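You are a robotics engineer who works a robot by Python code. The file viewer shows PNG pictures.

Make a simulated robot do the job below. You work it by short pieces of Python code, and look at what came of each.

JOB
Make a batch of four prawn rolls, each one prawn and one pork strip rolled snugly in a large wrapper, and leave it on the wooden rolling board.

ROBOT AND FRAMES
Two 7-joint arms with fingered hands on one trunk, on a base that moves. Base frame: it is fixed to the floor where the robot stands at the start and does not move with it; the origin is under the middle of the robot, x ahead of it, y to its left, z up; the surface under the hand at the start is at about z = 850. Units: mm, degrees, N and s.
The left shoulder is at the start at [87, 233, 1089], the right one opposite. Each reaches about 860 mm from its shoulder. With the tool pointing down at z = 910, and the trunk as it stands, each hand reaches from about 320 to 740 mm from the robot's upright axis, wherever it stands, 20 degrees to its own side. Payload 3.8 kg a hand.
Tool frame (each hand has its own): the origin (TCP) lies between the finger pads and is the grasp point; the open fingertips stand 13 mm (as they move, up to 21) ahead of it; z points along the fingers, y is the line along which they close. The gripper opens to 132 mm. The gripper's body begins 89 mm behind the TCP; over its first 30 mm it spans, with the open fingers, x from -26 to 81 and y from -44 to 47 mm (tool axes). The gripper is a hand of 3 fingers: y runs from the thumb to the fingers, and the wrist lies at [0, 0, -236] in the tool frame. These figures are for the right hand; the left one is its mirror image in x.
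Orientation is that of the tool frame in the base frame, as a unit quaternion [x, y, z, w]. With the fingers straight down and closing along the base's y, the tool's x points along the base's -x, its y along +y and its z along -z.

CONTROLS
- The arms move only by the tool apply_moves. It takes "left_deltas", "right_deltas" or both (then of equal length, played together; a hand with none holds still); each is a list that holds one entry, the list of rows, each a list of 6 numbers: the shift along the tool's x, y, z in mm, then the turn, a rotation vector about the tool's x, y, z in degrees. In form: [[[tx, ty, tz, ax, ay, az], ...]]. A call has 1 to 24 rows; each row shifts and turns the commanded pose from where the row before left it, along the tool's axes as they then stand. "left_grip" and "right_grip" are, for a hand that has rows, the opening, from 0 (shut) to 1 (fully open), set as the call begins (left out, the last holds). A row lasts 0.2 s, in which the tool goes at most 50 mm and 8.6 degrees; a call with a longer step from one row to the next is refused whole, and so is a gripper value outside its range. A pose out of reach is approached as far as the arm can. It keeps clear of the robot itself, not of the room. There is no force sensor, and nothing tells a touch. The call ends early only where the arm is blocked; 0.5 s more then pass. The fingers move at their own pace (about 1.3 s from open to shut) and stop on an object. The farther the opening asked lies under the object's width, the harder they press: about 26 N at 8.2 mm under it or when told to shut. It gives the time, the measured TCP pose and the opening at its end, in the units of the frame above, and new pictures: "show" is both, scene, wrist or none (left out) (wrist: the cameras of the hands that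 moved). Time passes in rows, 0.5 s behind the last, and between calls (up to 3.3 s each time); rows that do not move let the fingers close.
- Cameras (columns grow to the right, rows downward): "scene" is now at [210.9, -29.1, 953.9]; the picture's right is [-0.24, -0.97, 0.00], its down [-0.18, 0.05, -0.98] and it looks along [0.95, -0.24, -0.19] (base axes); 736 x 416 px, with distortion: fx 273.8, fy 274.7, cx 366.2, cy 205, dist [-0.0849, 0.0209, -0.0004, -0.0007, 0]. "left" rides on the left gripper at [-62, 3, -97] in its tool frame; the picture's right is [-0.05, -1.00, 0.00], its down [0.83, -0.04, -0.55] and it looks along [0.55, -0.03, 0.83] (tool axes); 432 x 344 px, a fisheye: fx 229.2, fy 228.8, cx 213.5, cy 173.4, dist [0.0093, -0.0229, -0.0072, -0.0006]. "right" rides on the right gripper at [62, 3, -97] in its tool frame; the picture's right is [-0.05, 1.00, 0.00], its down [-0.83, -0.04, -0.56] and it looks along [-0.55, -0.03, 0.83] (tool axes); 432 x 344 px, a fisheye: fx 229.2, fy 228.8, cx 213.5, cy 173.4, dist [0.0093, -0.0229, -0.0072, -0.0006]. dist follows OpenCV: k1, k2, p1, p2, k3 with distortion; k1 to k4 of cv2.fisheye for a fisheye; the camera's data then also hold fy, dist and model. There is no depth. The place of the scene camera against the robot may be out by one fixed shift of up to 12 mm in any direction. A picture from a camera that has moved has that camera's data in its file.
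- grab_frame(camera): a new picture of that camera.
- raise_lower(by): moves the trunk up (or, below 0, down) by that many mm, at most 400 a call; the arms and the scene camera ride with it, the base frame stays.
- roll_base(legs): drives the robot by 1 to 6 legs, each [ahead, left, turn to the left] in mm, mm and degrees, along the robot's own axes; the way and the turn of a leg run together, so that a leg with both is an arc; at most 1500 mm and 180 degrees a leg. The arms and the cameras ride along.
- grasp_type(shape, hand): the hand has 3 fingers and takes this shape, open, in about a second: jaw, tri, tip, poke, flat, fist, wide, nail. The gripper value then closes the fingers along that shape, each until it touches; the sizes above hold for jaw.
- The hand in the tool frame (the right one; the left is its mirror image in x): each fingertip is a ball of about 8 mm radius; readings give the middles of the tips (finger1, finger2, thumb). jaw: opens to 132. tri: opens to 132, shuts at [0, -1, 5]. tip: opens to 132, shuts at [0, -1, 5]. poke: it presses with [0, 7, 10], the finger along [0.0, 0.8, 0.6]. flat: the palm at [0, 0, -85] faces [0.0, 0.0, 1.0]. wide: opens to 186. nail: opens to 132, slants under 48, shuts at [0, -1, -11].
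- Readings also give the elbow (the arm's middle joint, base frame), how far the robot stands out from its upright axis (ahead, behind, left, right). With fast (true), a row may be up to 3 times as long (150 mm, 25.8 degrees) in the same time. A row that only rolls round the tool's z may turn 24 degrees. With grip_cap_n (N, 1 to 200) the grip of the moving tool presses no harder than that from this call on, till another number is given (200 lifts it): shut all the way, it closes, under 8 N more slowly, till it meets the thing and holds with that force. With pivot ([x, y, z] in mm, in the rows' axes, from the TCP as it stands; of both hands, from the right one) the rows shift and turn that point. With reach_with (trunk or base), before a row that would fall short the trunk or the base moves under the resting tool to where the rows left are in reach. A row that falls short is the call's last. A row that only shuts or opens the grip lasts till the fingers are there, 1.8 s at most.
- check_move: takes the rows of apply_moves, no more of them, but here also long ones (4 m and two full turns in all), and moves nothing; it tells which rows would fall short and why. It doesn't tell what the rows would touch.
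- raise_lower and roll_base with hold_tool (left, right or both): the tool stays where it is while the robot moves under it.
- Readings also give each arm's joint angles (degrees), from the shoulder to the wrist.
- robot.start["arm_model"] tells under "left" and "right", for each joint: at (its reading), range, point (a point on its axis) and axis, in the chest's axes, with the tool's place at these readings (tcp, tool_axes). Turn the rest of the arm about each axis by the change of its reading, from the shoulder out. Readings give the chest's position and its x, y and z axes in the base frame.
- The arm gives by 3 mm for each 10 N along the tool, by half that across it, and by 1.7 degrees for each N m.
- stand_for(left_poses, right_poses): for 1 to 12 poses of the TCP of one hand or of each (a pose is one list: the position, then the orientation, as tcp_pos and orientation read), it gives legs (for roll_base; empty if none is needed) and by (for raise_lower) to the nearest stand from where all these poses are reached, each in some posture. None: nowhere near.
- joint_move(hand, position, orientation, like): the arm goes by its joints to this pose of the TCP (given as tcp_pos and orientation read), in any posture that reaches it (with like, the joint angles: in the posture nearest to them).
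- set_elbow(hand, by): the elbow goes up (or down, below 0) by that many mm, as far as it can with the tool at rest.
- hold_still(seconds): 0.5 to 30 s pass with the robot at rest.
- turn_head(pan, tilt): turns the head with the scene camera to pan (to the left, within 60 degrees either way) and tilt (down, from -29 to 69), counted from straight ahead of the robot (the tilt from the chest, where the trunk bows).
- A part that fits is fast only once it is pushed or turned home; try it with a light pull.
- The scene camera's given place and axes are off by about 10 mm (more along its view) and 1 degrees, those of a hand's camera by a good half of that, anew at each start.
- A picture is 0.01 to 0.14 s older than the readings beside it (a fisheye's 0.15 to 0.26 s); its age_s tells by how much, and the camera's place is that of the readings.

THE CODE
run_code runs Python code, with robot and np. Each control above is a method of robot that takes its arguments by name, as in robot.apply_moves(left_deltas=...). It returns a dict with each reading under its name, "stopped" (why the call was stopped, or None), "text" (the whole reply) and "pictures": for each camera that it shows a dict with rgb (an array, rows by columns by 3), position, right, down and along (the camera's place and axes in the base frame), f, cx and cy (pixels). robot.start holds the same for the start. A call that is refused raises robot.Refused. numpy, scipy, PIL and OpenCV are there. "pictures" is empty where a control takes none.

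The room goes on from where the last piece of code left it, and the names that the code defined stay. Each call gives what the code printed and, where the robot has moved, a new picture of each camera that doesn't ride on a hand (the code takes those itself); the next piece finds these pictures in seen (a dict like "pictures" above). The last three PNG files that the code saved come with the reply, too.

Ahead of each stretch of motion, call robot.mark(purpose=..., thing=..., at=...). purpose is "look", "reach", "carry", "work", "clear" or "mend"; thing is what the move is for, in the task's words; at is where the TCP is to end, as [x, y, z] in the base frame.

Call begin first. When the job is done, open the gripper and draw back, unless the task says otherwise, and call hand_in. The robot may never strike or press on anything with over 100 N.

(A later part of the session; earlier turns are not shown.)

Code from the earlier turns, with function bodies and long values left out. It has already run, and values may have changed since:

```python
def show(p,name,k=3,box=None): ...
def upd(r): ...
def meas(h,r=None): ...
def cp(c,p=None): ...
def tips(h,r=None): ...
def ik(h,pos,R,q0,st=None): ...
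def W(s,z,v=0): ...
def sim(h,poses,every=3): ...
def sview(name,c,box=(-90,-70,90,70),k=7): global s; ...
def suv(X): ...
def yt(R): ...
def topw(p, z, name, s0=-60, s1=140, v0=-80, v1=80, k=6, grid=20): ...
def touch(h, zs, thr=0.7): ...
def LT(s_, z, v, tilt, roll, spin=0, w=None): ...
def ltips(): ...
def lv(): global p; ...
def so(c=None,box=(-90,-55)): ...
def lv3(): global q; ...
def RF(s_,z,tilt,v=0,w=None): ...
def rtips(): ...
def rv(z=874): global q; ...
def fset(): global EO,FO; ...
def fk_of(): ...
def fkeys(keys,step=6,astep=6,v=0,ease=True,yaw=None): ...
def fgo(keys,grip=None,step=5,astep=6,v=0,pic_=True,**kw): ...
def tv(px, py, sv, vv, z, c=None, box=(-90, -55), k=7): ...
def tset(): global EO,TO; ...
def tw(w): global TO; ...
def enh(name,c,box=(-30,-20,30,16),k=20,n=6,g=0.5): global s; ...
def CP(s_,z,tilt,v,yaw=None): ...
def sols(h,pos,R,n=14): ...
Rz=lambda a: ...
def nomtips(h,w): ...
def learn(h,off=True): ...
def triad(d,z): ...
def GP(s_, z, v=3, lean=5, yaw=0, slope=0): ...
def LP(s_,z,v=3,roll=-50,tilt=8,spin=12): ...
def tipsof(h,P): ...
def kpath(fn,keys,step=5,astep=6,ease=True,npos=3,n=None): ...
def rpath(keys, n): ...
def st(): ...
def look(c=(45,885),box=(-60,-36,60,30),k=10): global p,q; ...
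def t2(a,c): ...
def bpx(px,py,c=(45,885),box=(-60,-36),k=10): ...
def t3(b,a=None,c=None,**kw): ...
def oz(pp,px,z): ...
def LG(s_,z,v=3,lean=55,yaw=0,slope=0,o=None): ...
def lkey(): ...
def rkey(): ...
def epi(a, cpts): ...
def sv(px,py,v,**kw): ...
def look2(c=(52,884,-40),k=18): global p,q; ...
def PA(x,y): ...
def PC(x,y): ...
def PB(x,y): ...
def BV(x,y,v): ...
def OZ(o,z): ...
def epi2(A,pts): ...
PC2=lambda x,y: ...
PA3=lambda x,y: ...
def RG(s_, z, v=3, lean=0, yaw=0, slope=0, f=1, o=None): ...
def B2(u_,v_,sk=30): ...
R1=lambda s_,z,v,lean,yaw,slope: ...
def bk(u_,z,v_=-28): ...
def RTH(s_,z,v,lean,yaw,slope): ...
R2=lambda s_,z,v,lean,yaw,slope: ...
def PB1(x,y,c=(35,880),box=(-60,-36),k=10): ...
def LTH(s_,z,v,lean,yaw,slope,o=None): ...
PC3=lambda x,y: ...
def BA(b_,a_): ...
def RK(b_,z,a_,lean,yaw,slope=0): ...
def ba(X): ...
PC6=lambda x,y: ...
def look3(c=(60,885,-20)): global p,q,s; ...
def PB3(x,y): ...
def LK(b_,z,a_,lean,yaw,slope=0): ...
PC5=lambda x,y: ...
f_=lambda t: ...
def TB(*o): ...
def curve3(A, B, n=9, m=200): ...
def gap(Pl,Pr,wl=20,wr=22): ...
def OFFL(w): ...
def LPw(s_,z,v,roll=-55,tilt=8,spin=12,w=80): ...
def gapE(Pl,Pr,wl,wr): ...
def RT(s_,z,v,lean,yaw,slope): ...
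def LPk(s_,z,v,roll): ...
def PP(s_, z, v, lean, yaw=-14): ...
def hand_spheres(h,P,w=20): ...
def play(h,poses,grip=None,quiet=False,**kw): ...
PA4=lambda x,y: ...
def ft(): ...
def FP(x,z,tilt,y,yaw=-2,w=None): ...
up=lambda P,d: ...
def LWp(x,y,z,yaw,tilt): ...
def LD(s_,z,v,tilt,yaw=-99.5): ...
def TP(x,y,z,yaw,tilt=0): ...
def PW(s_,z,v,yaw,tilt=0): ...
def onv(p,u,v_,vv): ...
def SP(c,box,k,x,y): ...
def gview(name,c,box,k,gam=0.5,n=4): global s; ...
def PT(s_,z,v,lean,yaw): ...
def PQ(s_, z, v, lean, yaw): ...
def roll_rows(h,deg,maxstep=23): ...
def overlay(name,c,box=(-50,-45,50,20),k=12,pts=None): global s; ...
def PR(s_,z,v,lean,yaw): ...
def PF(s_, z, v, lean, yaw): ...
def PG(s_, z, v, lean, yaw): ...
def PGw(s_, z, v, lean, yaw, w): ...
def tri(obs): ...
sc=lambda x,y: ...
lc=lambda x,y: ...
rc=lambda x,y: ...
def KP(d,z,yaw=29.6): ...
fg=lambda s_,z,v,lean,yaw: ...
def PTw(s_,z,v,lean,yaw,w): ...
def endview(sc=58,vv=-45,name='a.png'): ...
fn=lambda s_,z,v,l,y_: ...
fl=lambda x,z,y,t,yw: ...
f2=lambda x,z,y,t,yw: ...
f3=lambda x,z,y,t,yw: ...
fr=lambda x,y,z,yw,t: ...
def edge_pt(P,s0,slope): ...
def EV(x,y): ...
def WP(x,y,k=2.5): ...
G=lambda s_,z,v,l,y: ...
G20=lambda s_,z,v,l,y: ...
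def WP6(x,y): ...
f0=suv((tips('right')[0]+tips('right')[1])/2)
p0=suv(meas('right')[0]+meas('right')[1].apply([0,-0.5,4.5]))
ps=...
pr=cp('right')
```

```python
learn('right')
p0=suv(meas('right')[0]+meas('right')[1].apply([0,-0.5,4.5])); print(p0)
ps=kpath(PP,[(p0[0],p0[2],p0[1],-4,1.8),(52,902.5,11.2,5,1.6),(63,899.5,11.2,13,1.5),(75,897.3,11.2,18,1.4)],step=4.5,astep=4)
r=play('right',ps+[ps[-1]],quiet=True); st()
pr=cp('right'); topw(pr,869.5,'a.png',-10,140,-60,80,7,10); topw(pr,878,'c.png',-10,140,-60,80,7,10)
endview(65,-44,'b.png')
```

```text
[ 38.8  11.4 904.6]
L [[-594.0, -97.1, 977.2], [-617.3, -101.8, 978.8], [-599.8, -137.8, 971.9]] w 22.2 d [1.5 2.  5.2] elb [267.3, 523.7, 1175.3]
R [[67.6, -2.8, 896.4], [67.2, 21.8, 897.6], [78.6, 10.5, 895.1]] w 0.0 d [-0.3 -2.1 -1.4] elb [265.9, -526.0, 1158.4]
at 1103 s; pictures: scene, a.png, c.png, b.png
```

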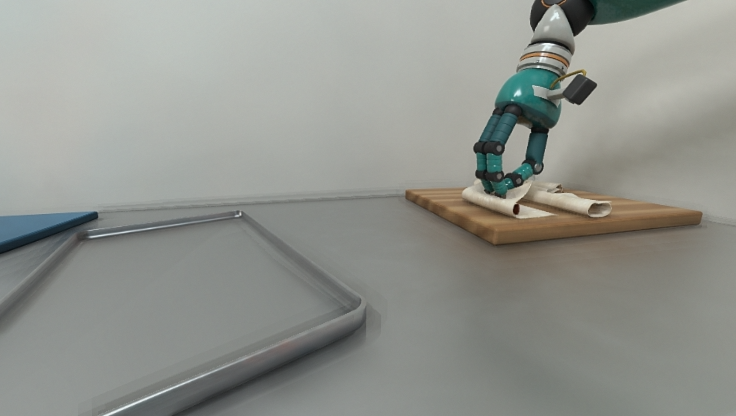

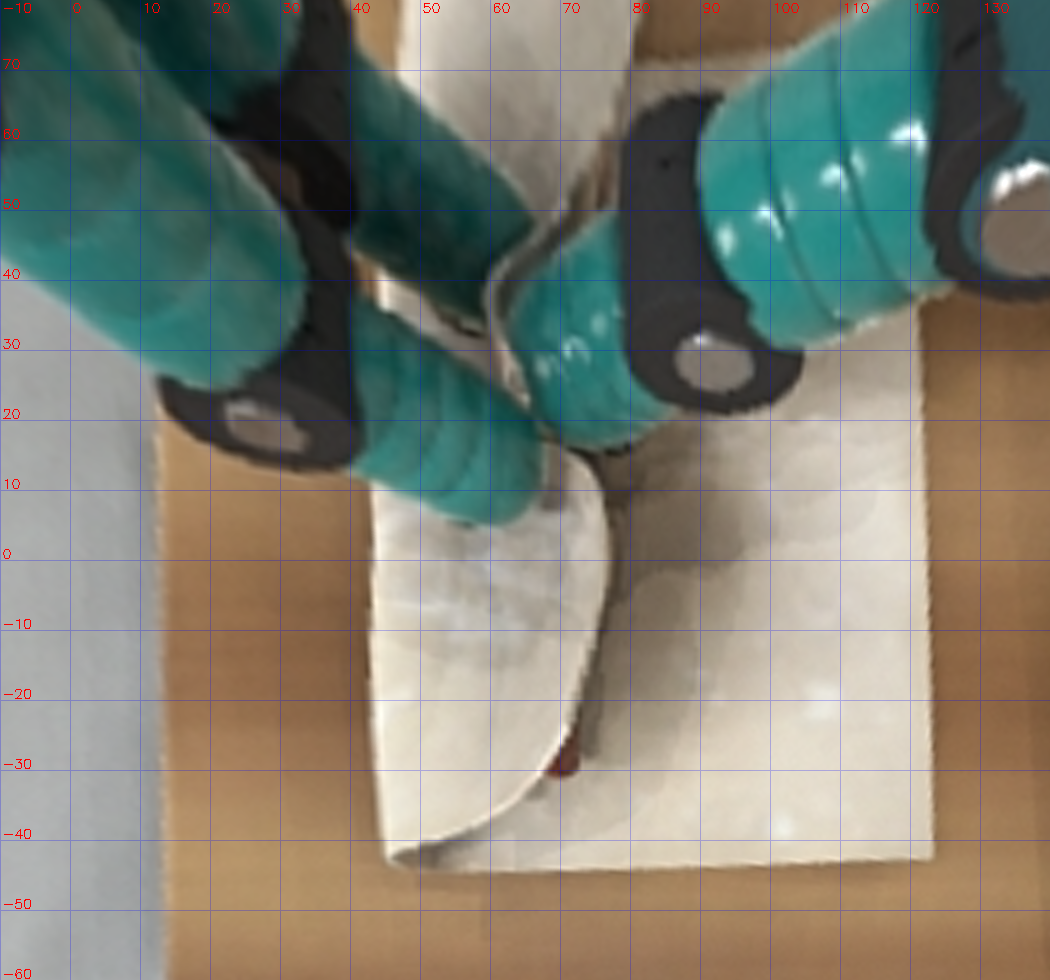

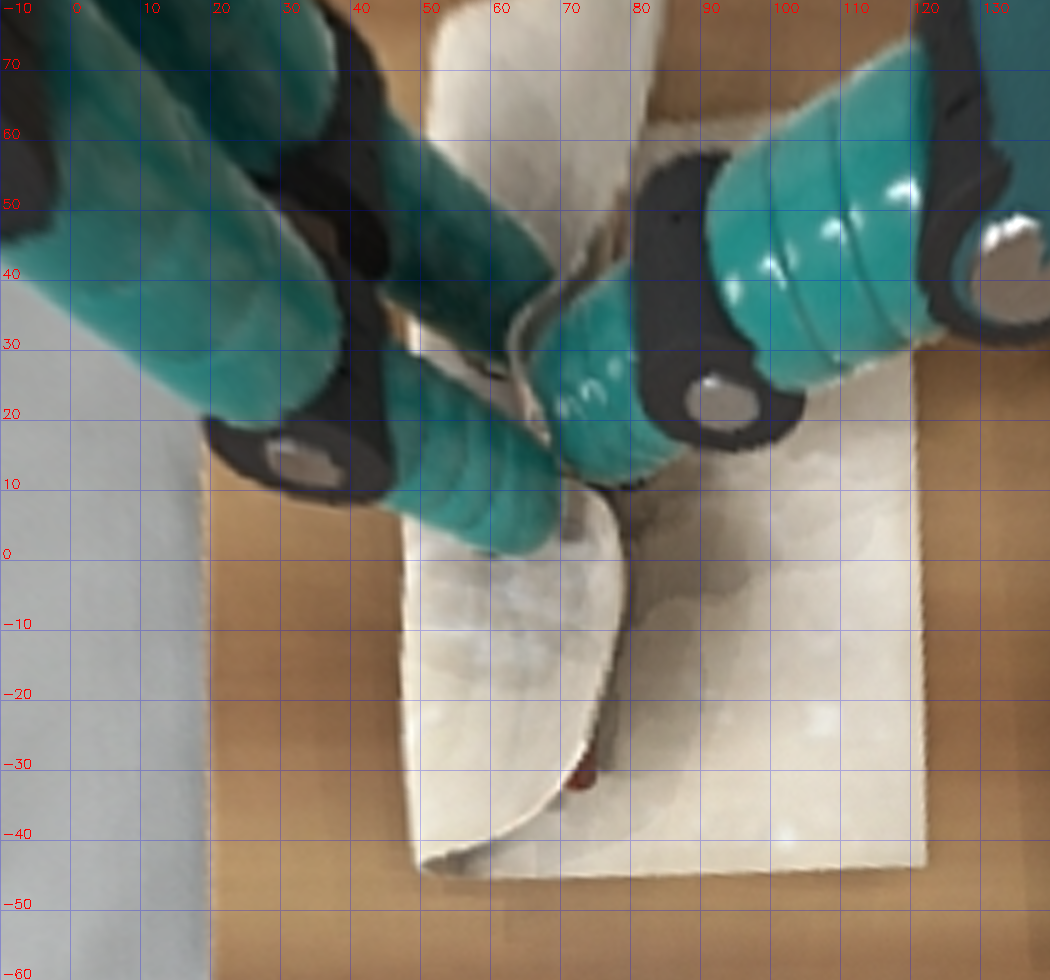

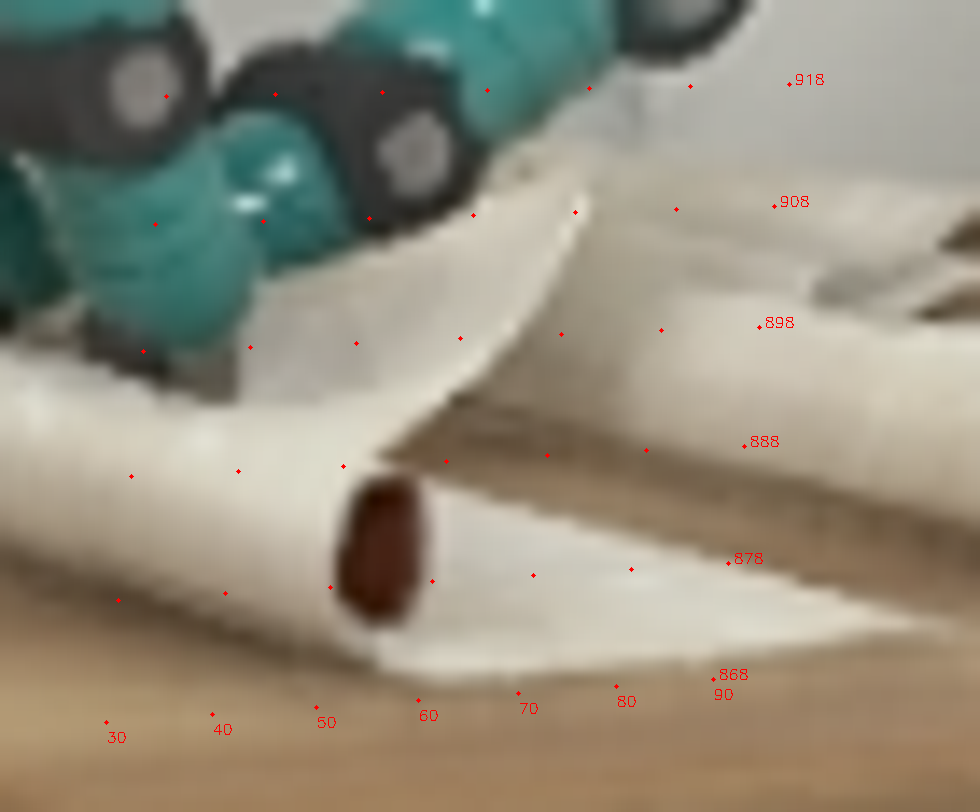

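```python
learn('right')
f0=suv((tips('right')[0]+tips('right')[1])/2); print(f0)
ps=kpath(PG,[(f0[0],f0[2],f0[1],18,1.4),(71.5,896.8,10.8,17,1.4),(71,895.8,11.2,11,1.4),(70,895,11.2,6,1.4)],step=2.5,astep=4)
r=play('right',ps+[ps[-1]],quiet=True); st()
learn('right')
for w,s_,z in [(6,70,895),(13,70,894.8),(21,70,894.6)]:
    r=play('right',[PGw(s_,z,11.2,6,1.4,w)]*2,grip=w/132,quiet=True)
st()
pr=cp('right'); topw(pr,869.5,'a.png',-10,140,-60,80,7,10); topw(pr,882,'c.png',-10,140,-60,80,7,10)
endview(70,-44,'b.png')
```

```text
[ 67.4   9.5 897. ]
L [[-594.1, -97.0, 977.5], [-617.3, -101.7, 979.1], [-599.8, -137.7, 972.2]] w 22.2 d [1.4 2.  4.9] elb [268.1, 526.3, 1176.2]
R [[71.0, 0.0, 896.1], [70.4, 24.6, 897.2], [82.0, 13.2, 897.2]] w 0.0 d [-1.3 -1.3 -3.1] elb [290.1, -519.1, 1165.2]
L [[-594.2, -97.1, 977.2], [-617.4, -101.8, 978.8], [-599.9, -137.7, 971.9]] w 22.2 d [1.4 1.9 5.2] elb [268.1, 525.2, 1176.0]
R [[71.4, -2.1, 892.2], [71.2, 22.1, 893.1], [108.7, 10.1, 890.3]] w 19.8 d [ 0.5 -0.5 -1.6] elb [281.6, -518.9, 1165.0]
at 1110 s; pictures: scene, a.png, c.png, b.png
```

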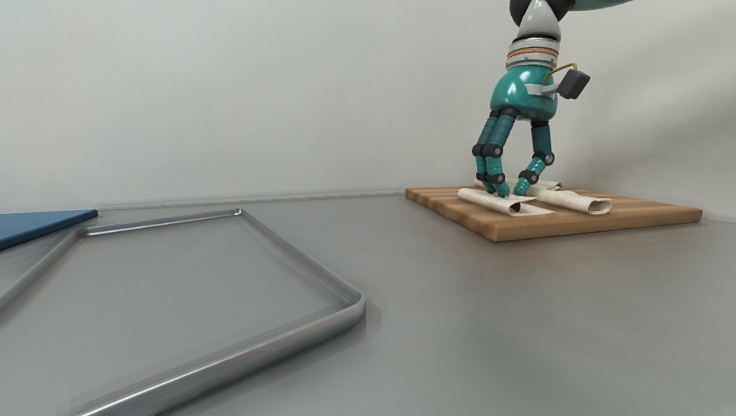

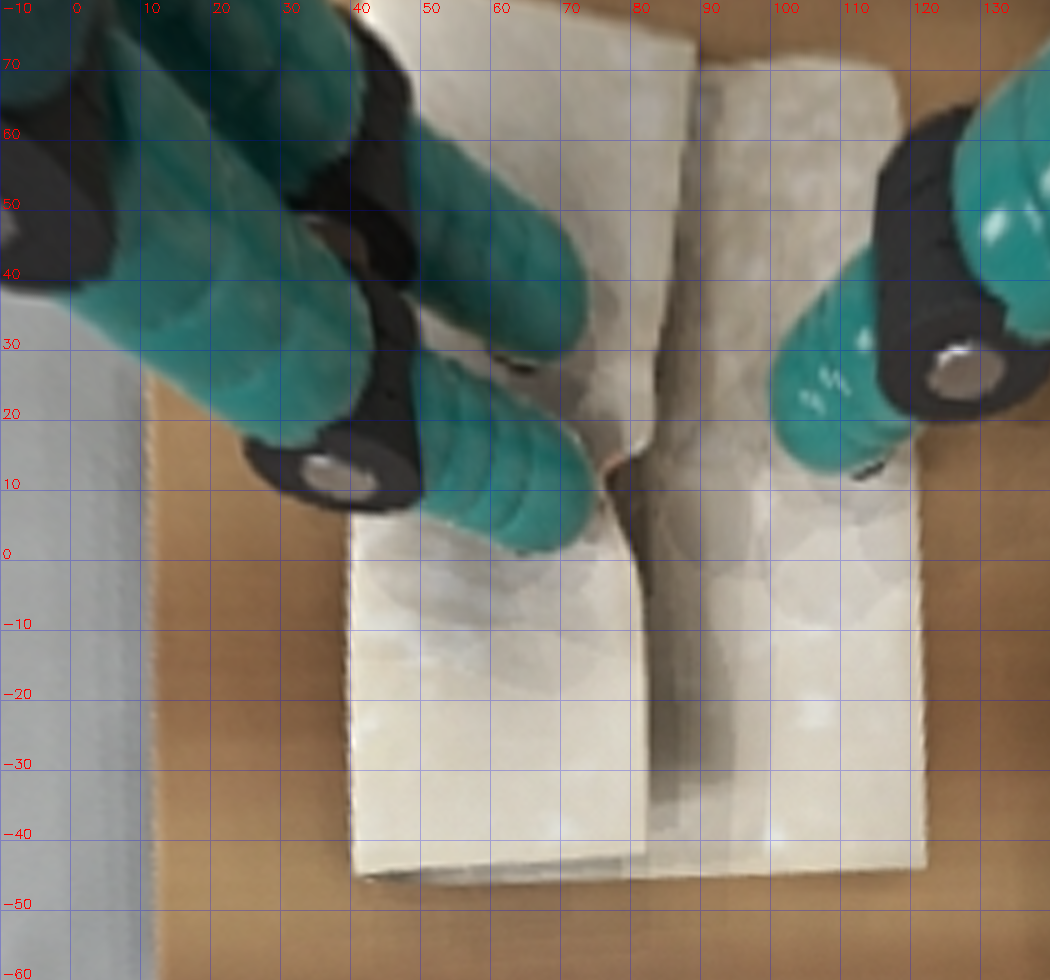

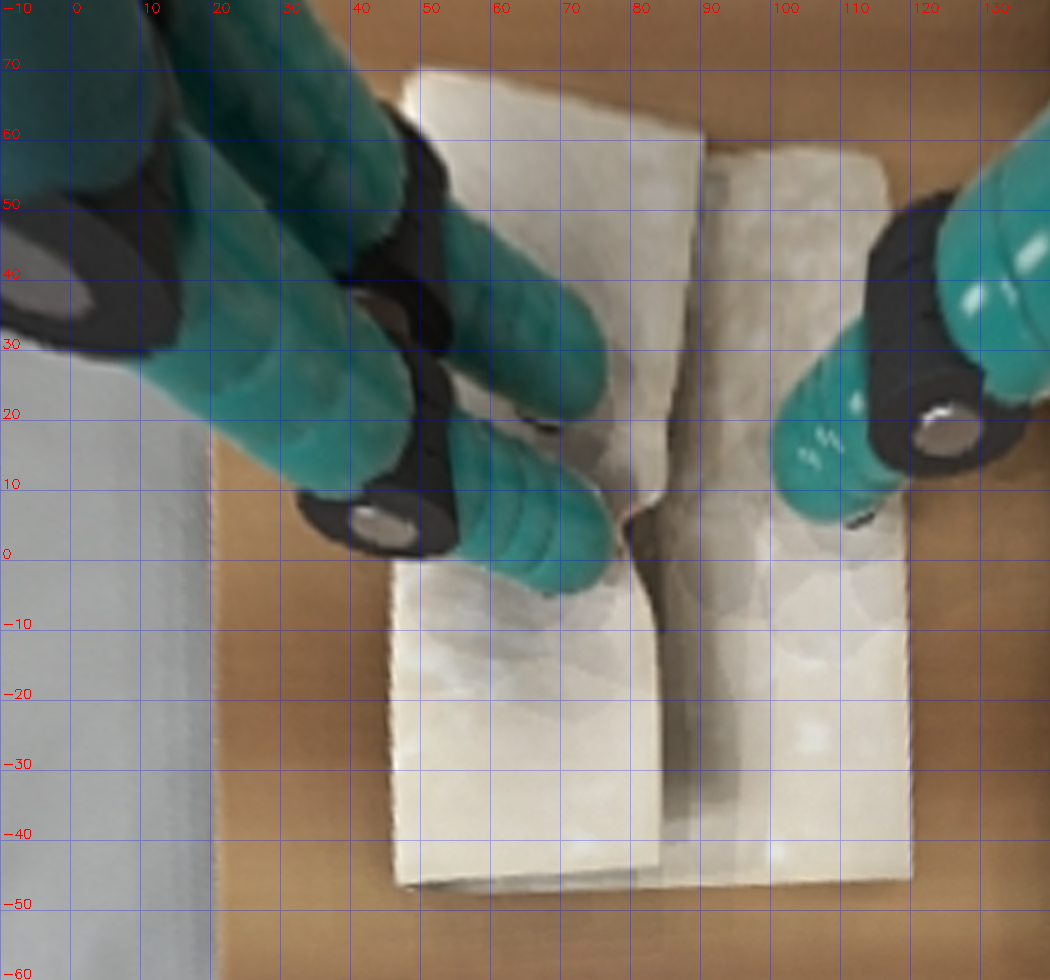

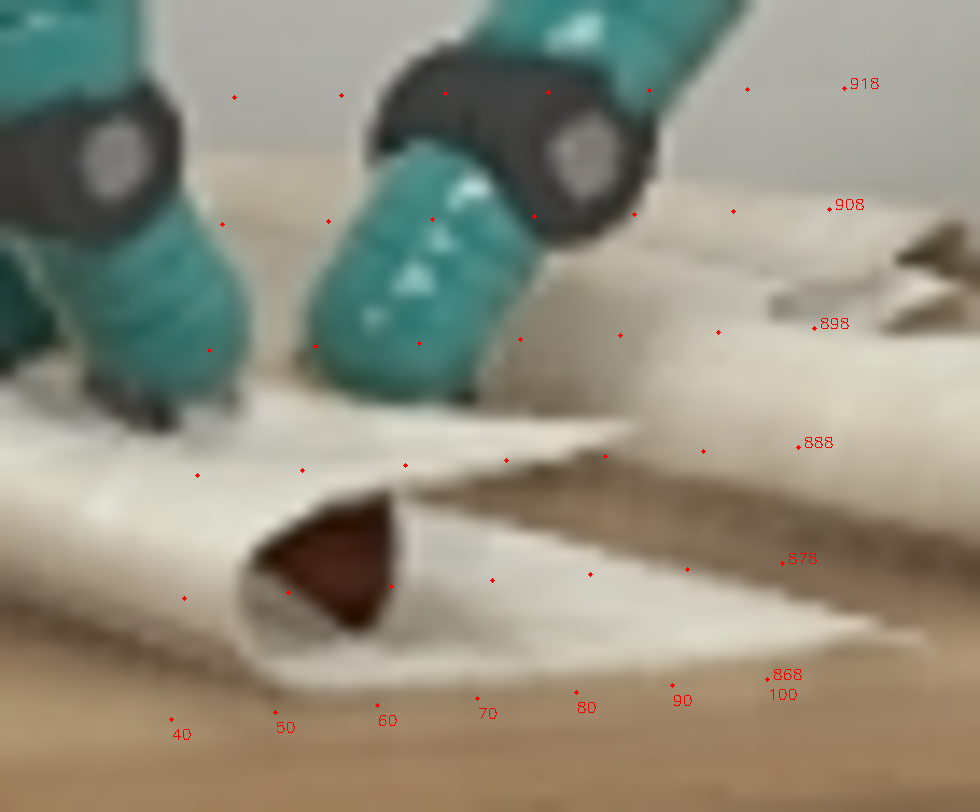

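```python
learn('right')
f0=suv((tips('right')[0]+tips('right')[1])/2); print(f0)
ps=kpath(PG,[(f0[0],f0[2],f0[1],6,1.4),(f0[0]+0.5,903,10.5,5,1.4)],n=4)
r=play('right',ps+[ps[-1]]*2,quiet=True); st()
pr=cp('right'); topw(pr,882,'c.png',-10,140,-60,80,7,10)
endview(70,-44,'b.png'); sview('a.png',W(65,885,10),(-45,-35,55,30),12)
```

```text
[ 71.3  10.  892.6]
L [[-594.1, -97.0, 977.2], [-617.3, -101.7, 978.8], [-599.8, -137.7, 971.9]] w 22.2 d [1.4 2.  5.2] elb [268.1, 525.2, 1176.0]
R [[71.6, -0.4, 902.3], [71.3, 23.8, 903.4], [110.1, 12.5, 901.2]] w 20.1 d [-0.7 -0.6 -1.4] elb [280.7, -515.9, 1168.0]
at 1111 s; pictures: scene, c.png, b.png, a.png
```

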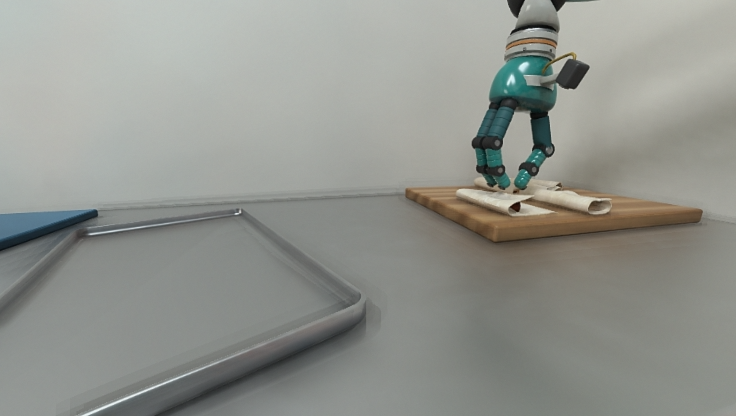

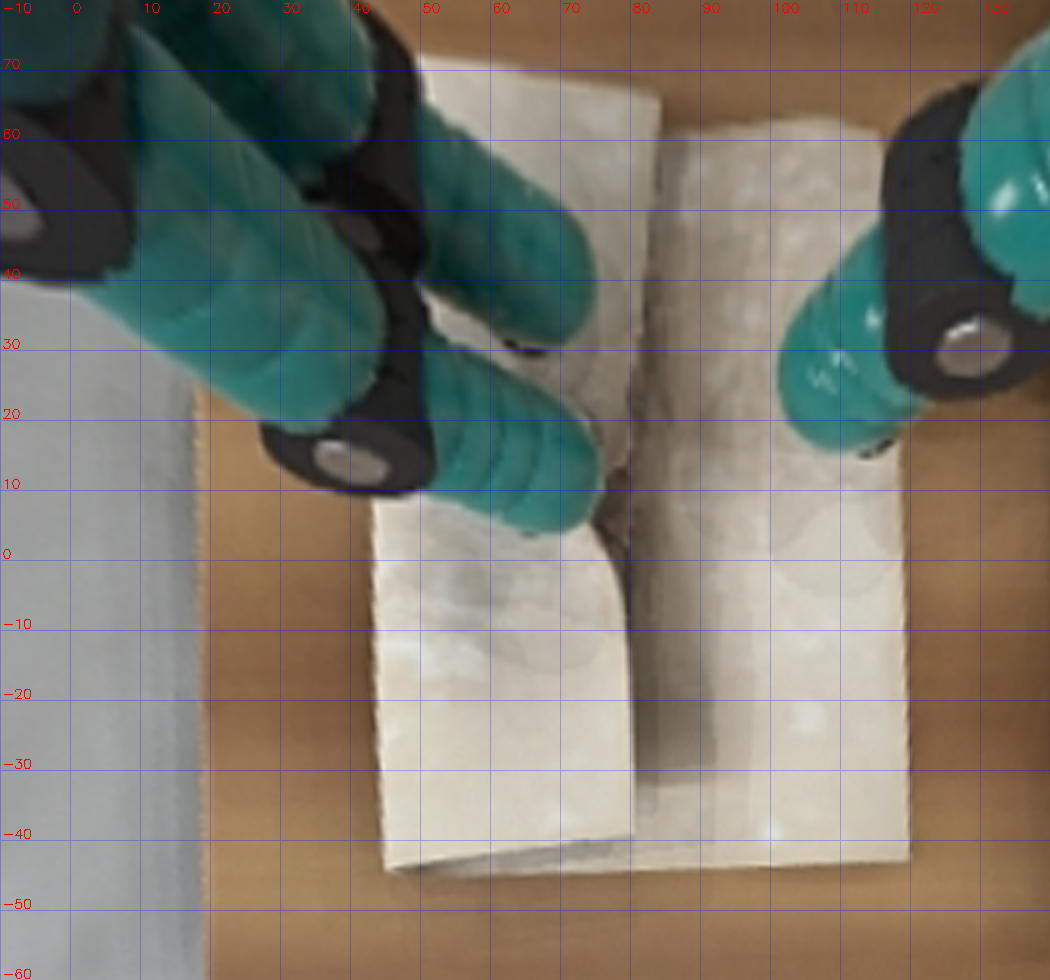

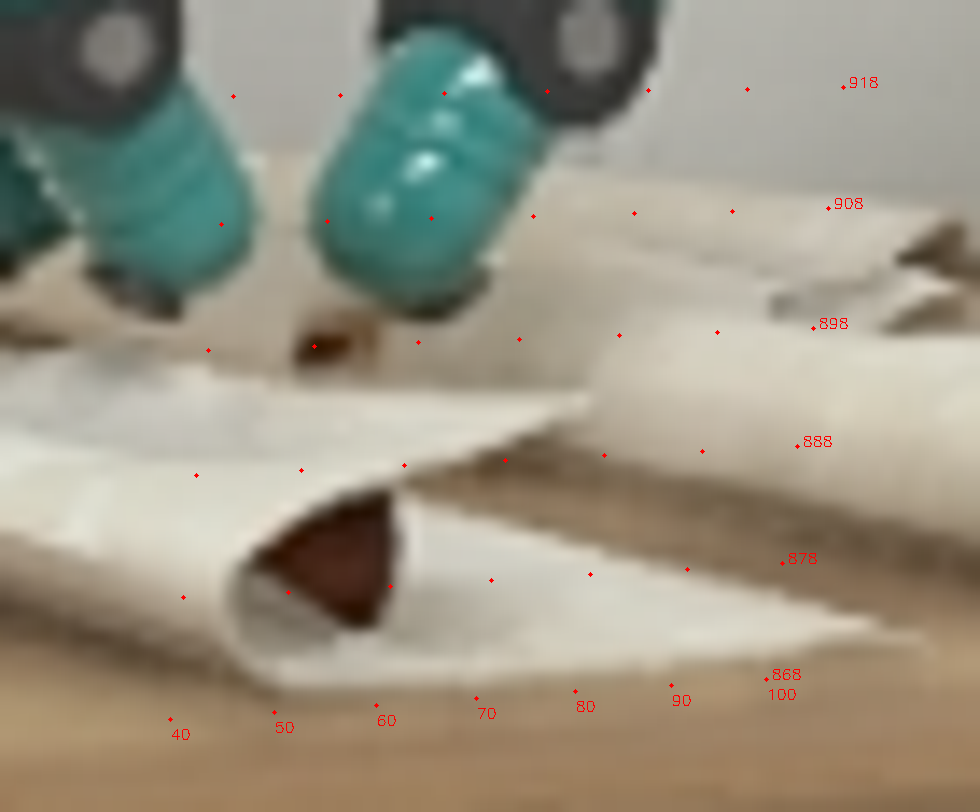

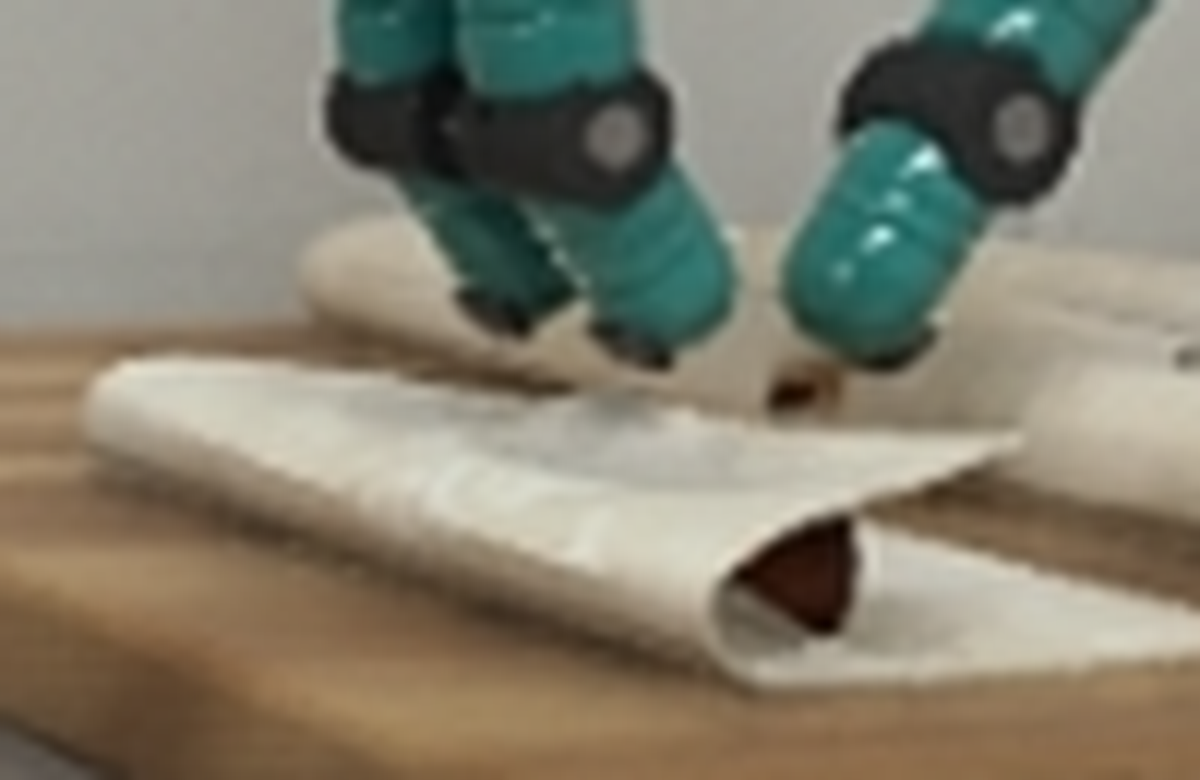

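```python
upd(robot.hold_still(seconds=1.0))
pr=cp('right'); topw(pr,882,'c.png',-10,140,-60,80,7,10)
endview(70,-44,'b.png')
```

```text
at 1112 s; pictures: scene, c.png, b.png
```

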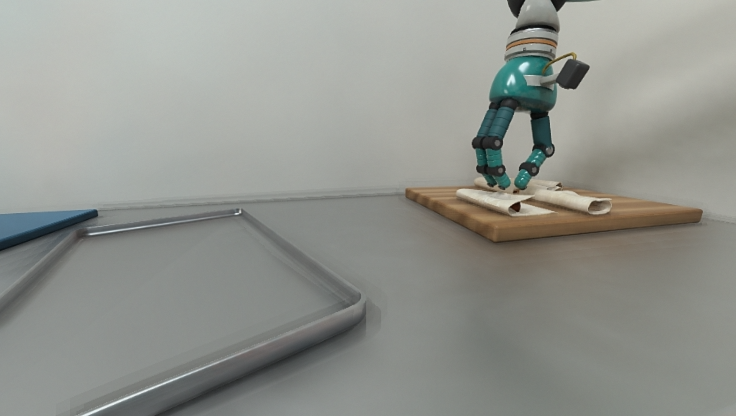

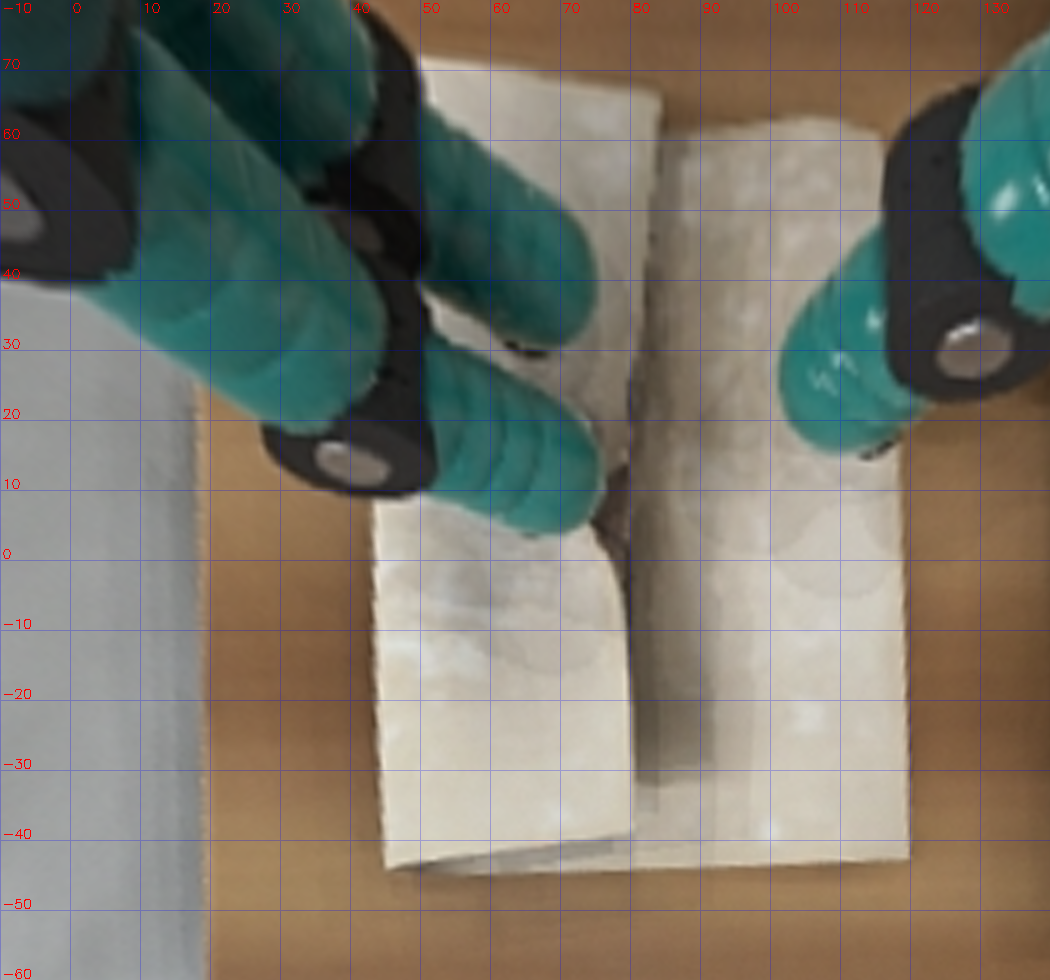

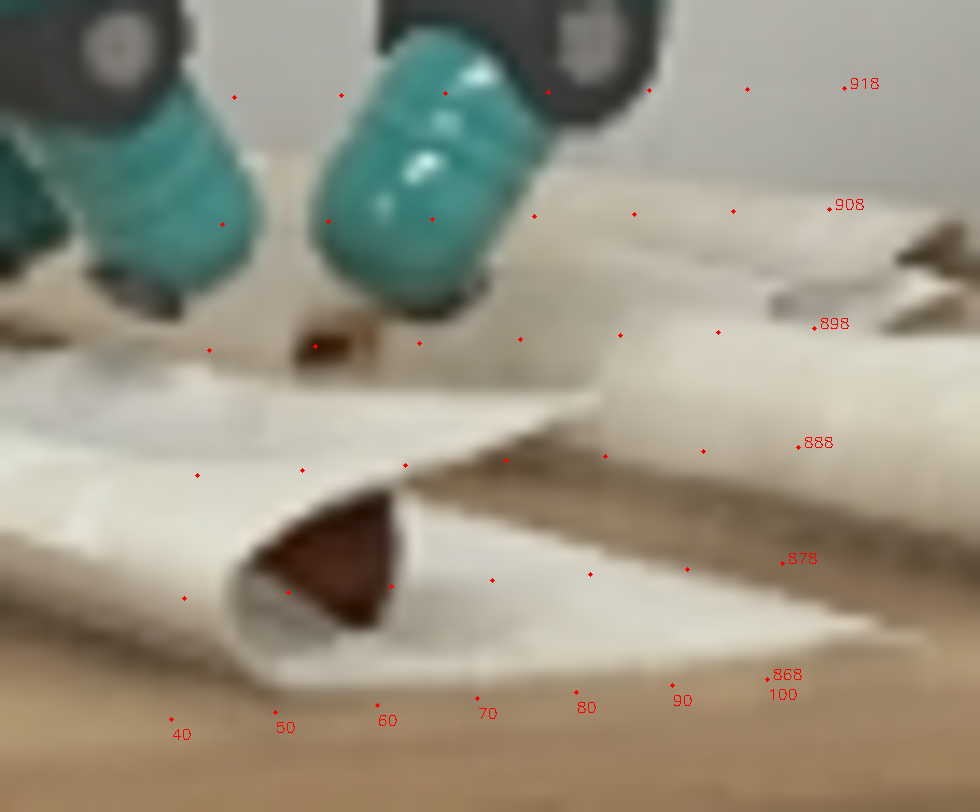

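```python
learn('right')
robot.mark(purpose='reach',thing='half-rolled wrapper, to turn it round',at=[float(x) for x in W(60,886,11)])
p0=suv(meas('right')[0]+meas('right')[1].apply([0,-0.5,4.5])); print(p0)
ps=kpath(PP,[(p0[0],p0[2],p0[1],5,1.4),(p0[0]-5,909,11,3,-4),(60,912,11,0,-20),(28,910,11,0,-42)],step=14,astep=7.5)
r=play('right',ps,quiet=True)
ps=roll_rows('right',136.5)
r=play('right',ps+[ps[-1]]*2,grip=36/132,grip_cap_n=200); learn('right'); st()
pr=cp('right'); topw(pr,882,'a.png',-10,140,-60,80,7,10); show(pr,'c.png',2.5)
endview(70,-44,'b.png')
```

```text
[ 90.6  11.7 902.1]
t=1115.8 stopped=None
 right: [ 563.6 -304.8  914.7] cmd-meas [-1.  -0.6 -1.5] dR 0.3 w=35.3 J=[134.3, 81.0, -104.4, 103.8, 109.2, -79.0, 139.9] elb=[324.3, -480.3, 1200.9]
L [[-594.2, -97.2, 977.1], [-617.5, -101.9, 978.7], [-600.0, -137.8, 971.8]] w 22.2 d [1.5 1.8 5.3] elb [267.9, 524.4, 1173.9]
R [[53.8, 23.7, 908.3], [53.4, 0.3, 909.6], [0.1, 11.1, 910.9]] w 35.3 d [-1.  -0.6 -1.5] elb [324.3, -480.3, 1200.9]
at 1116 s; pictures: scene, a.png, c.png, b.png
```

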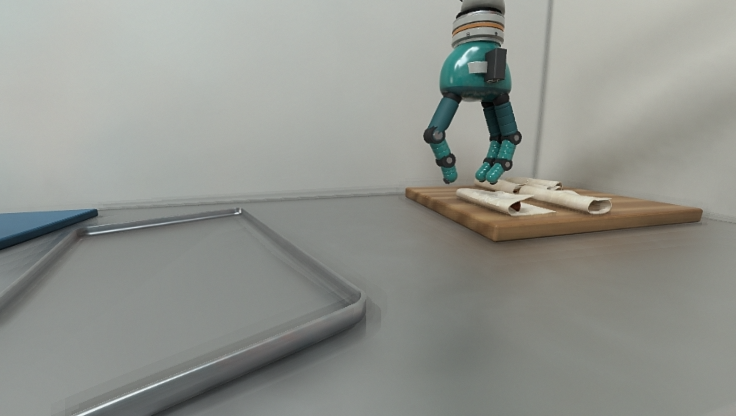

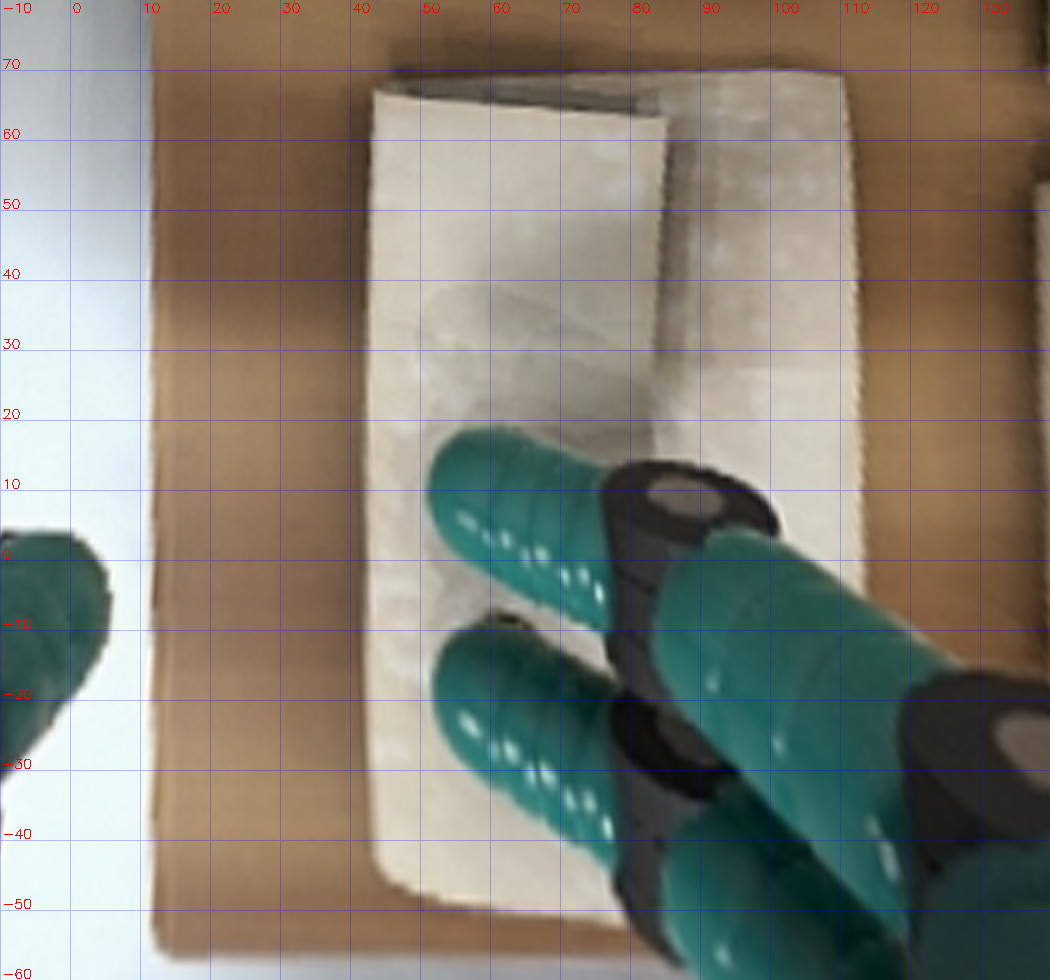

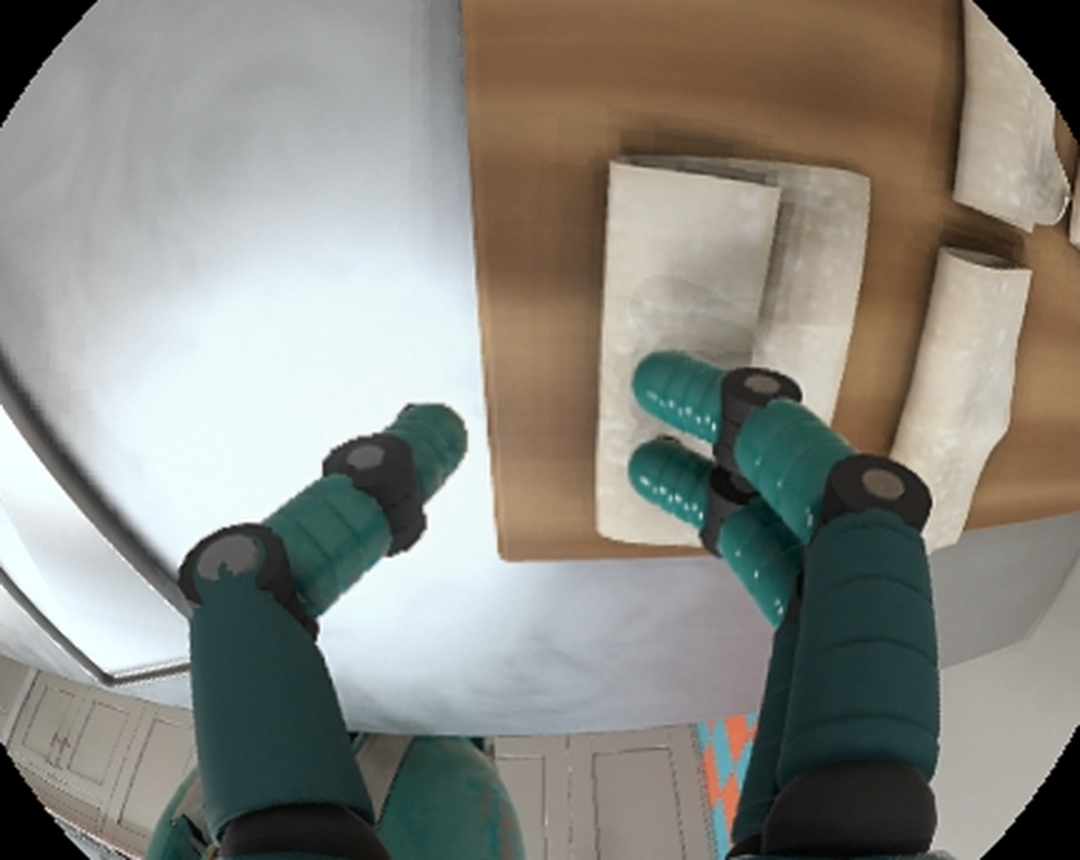

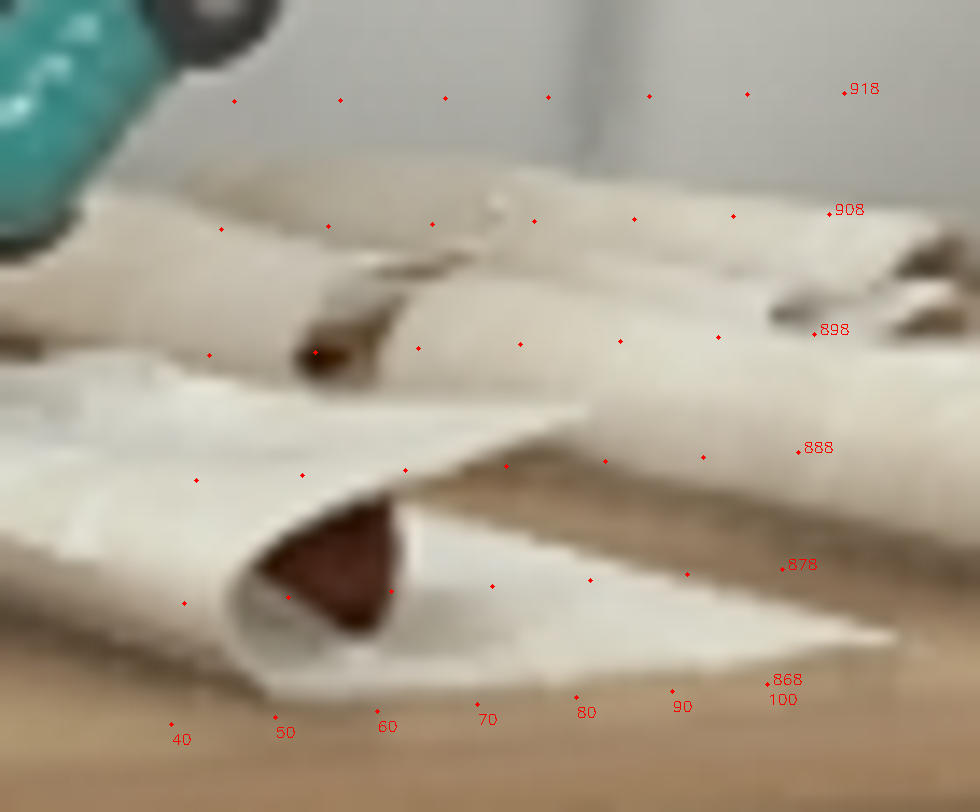

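```python
robot.mark(purpose='work',thing='wrapper: stroke the flap snug over the fillings',at=[float(x) for x in W(60,886,11)])
f0=suv((tips('right')[0]+tips('right')[1])/2); print(f0)
ps=kpath(PF,[(f0[0],f0[2],f0[1],0,1.5),(50.5,900,11,4,1.2),(51,893.2,10.5,7,1),(55,892.2,10.5,7,1),(64,892.2,10.5,7,1)],step=3.5,astep=4)
r=play('right',ps+[ps[-1]]*2,quiet=True); learn('right'); st()
pr=cp('right'); topw(pr,882,'a.png',-10,140,-60,80,7,10)
endview(70,-44,'b.png'); sview('c.png',W(65,885,10),(-45,-35,55,30),12)
```

```text
[ 53.6  12.  908.9]
L [[-594.1, -97.2, 977.2], [-617.4, -101.9, 978.8], [-599.9, -137.8, 971.9]] w 22.2 d [1.5 1.9 5.2] elb [267.9, 524.4, 1173.9]
R [[66.1, 21.4, 892.0], [65.3, -2.0, 893.3], [12.4, 9.3, 887.9]] w 35.3 d [-0.   1.  -1.9] elb [336.3, -473.0, 1197.0]
at 1118 s; pictures: scene, a.png, b.png, c.png
```

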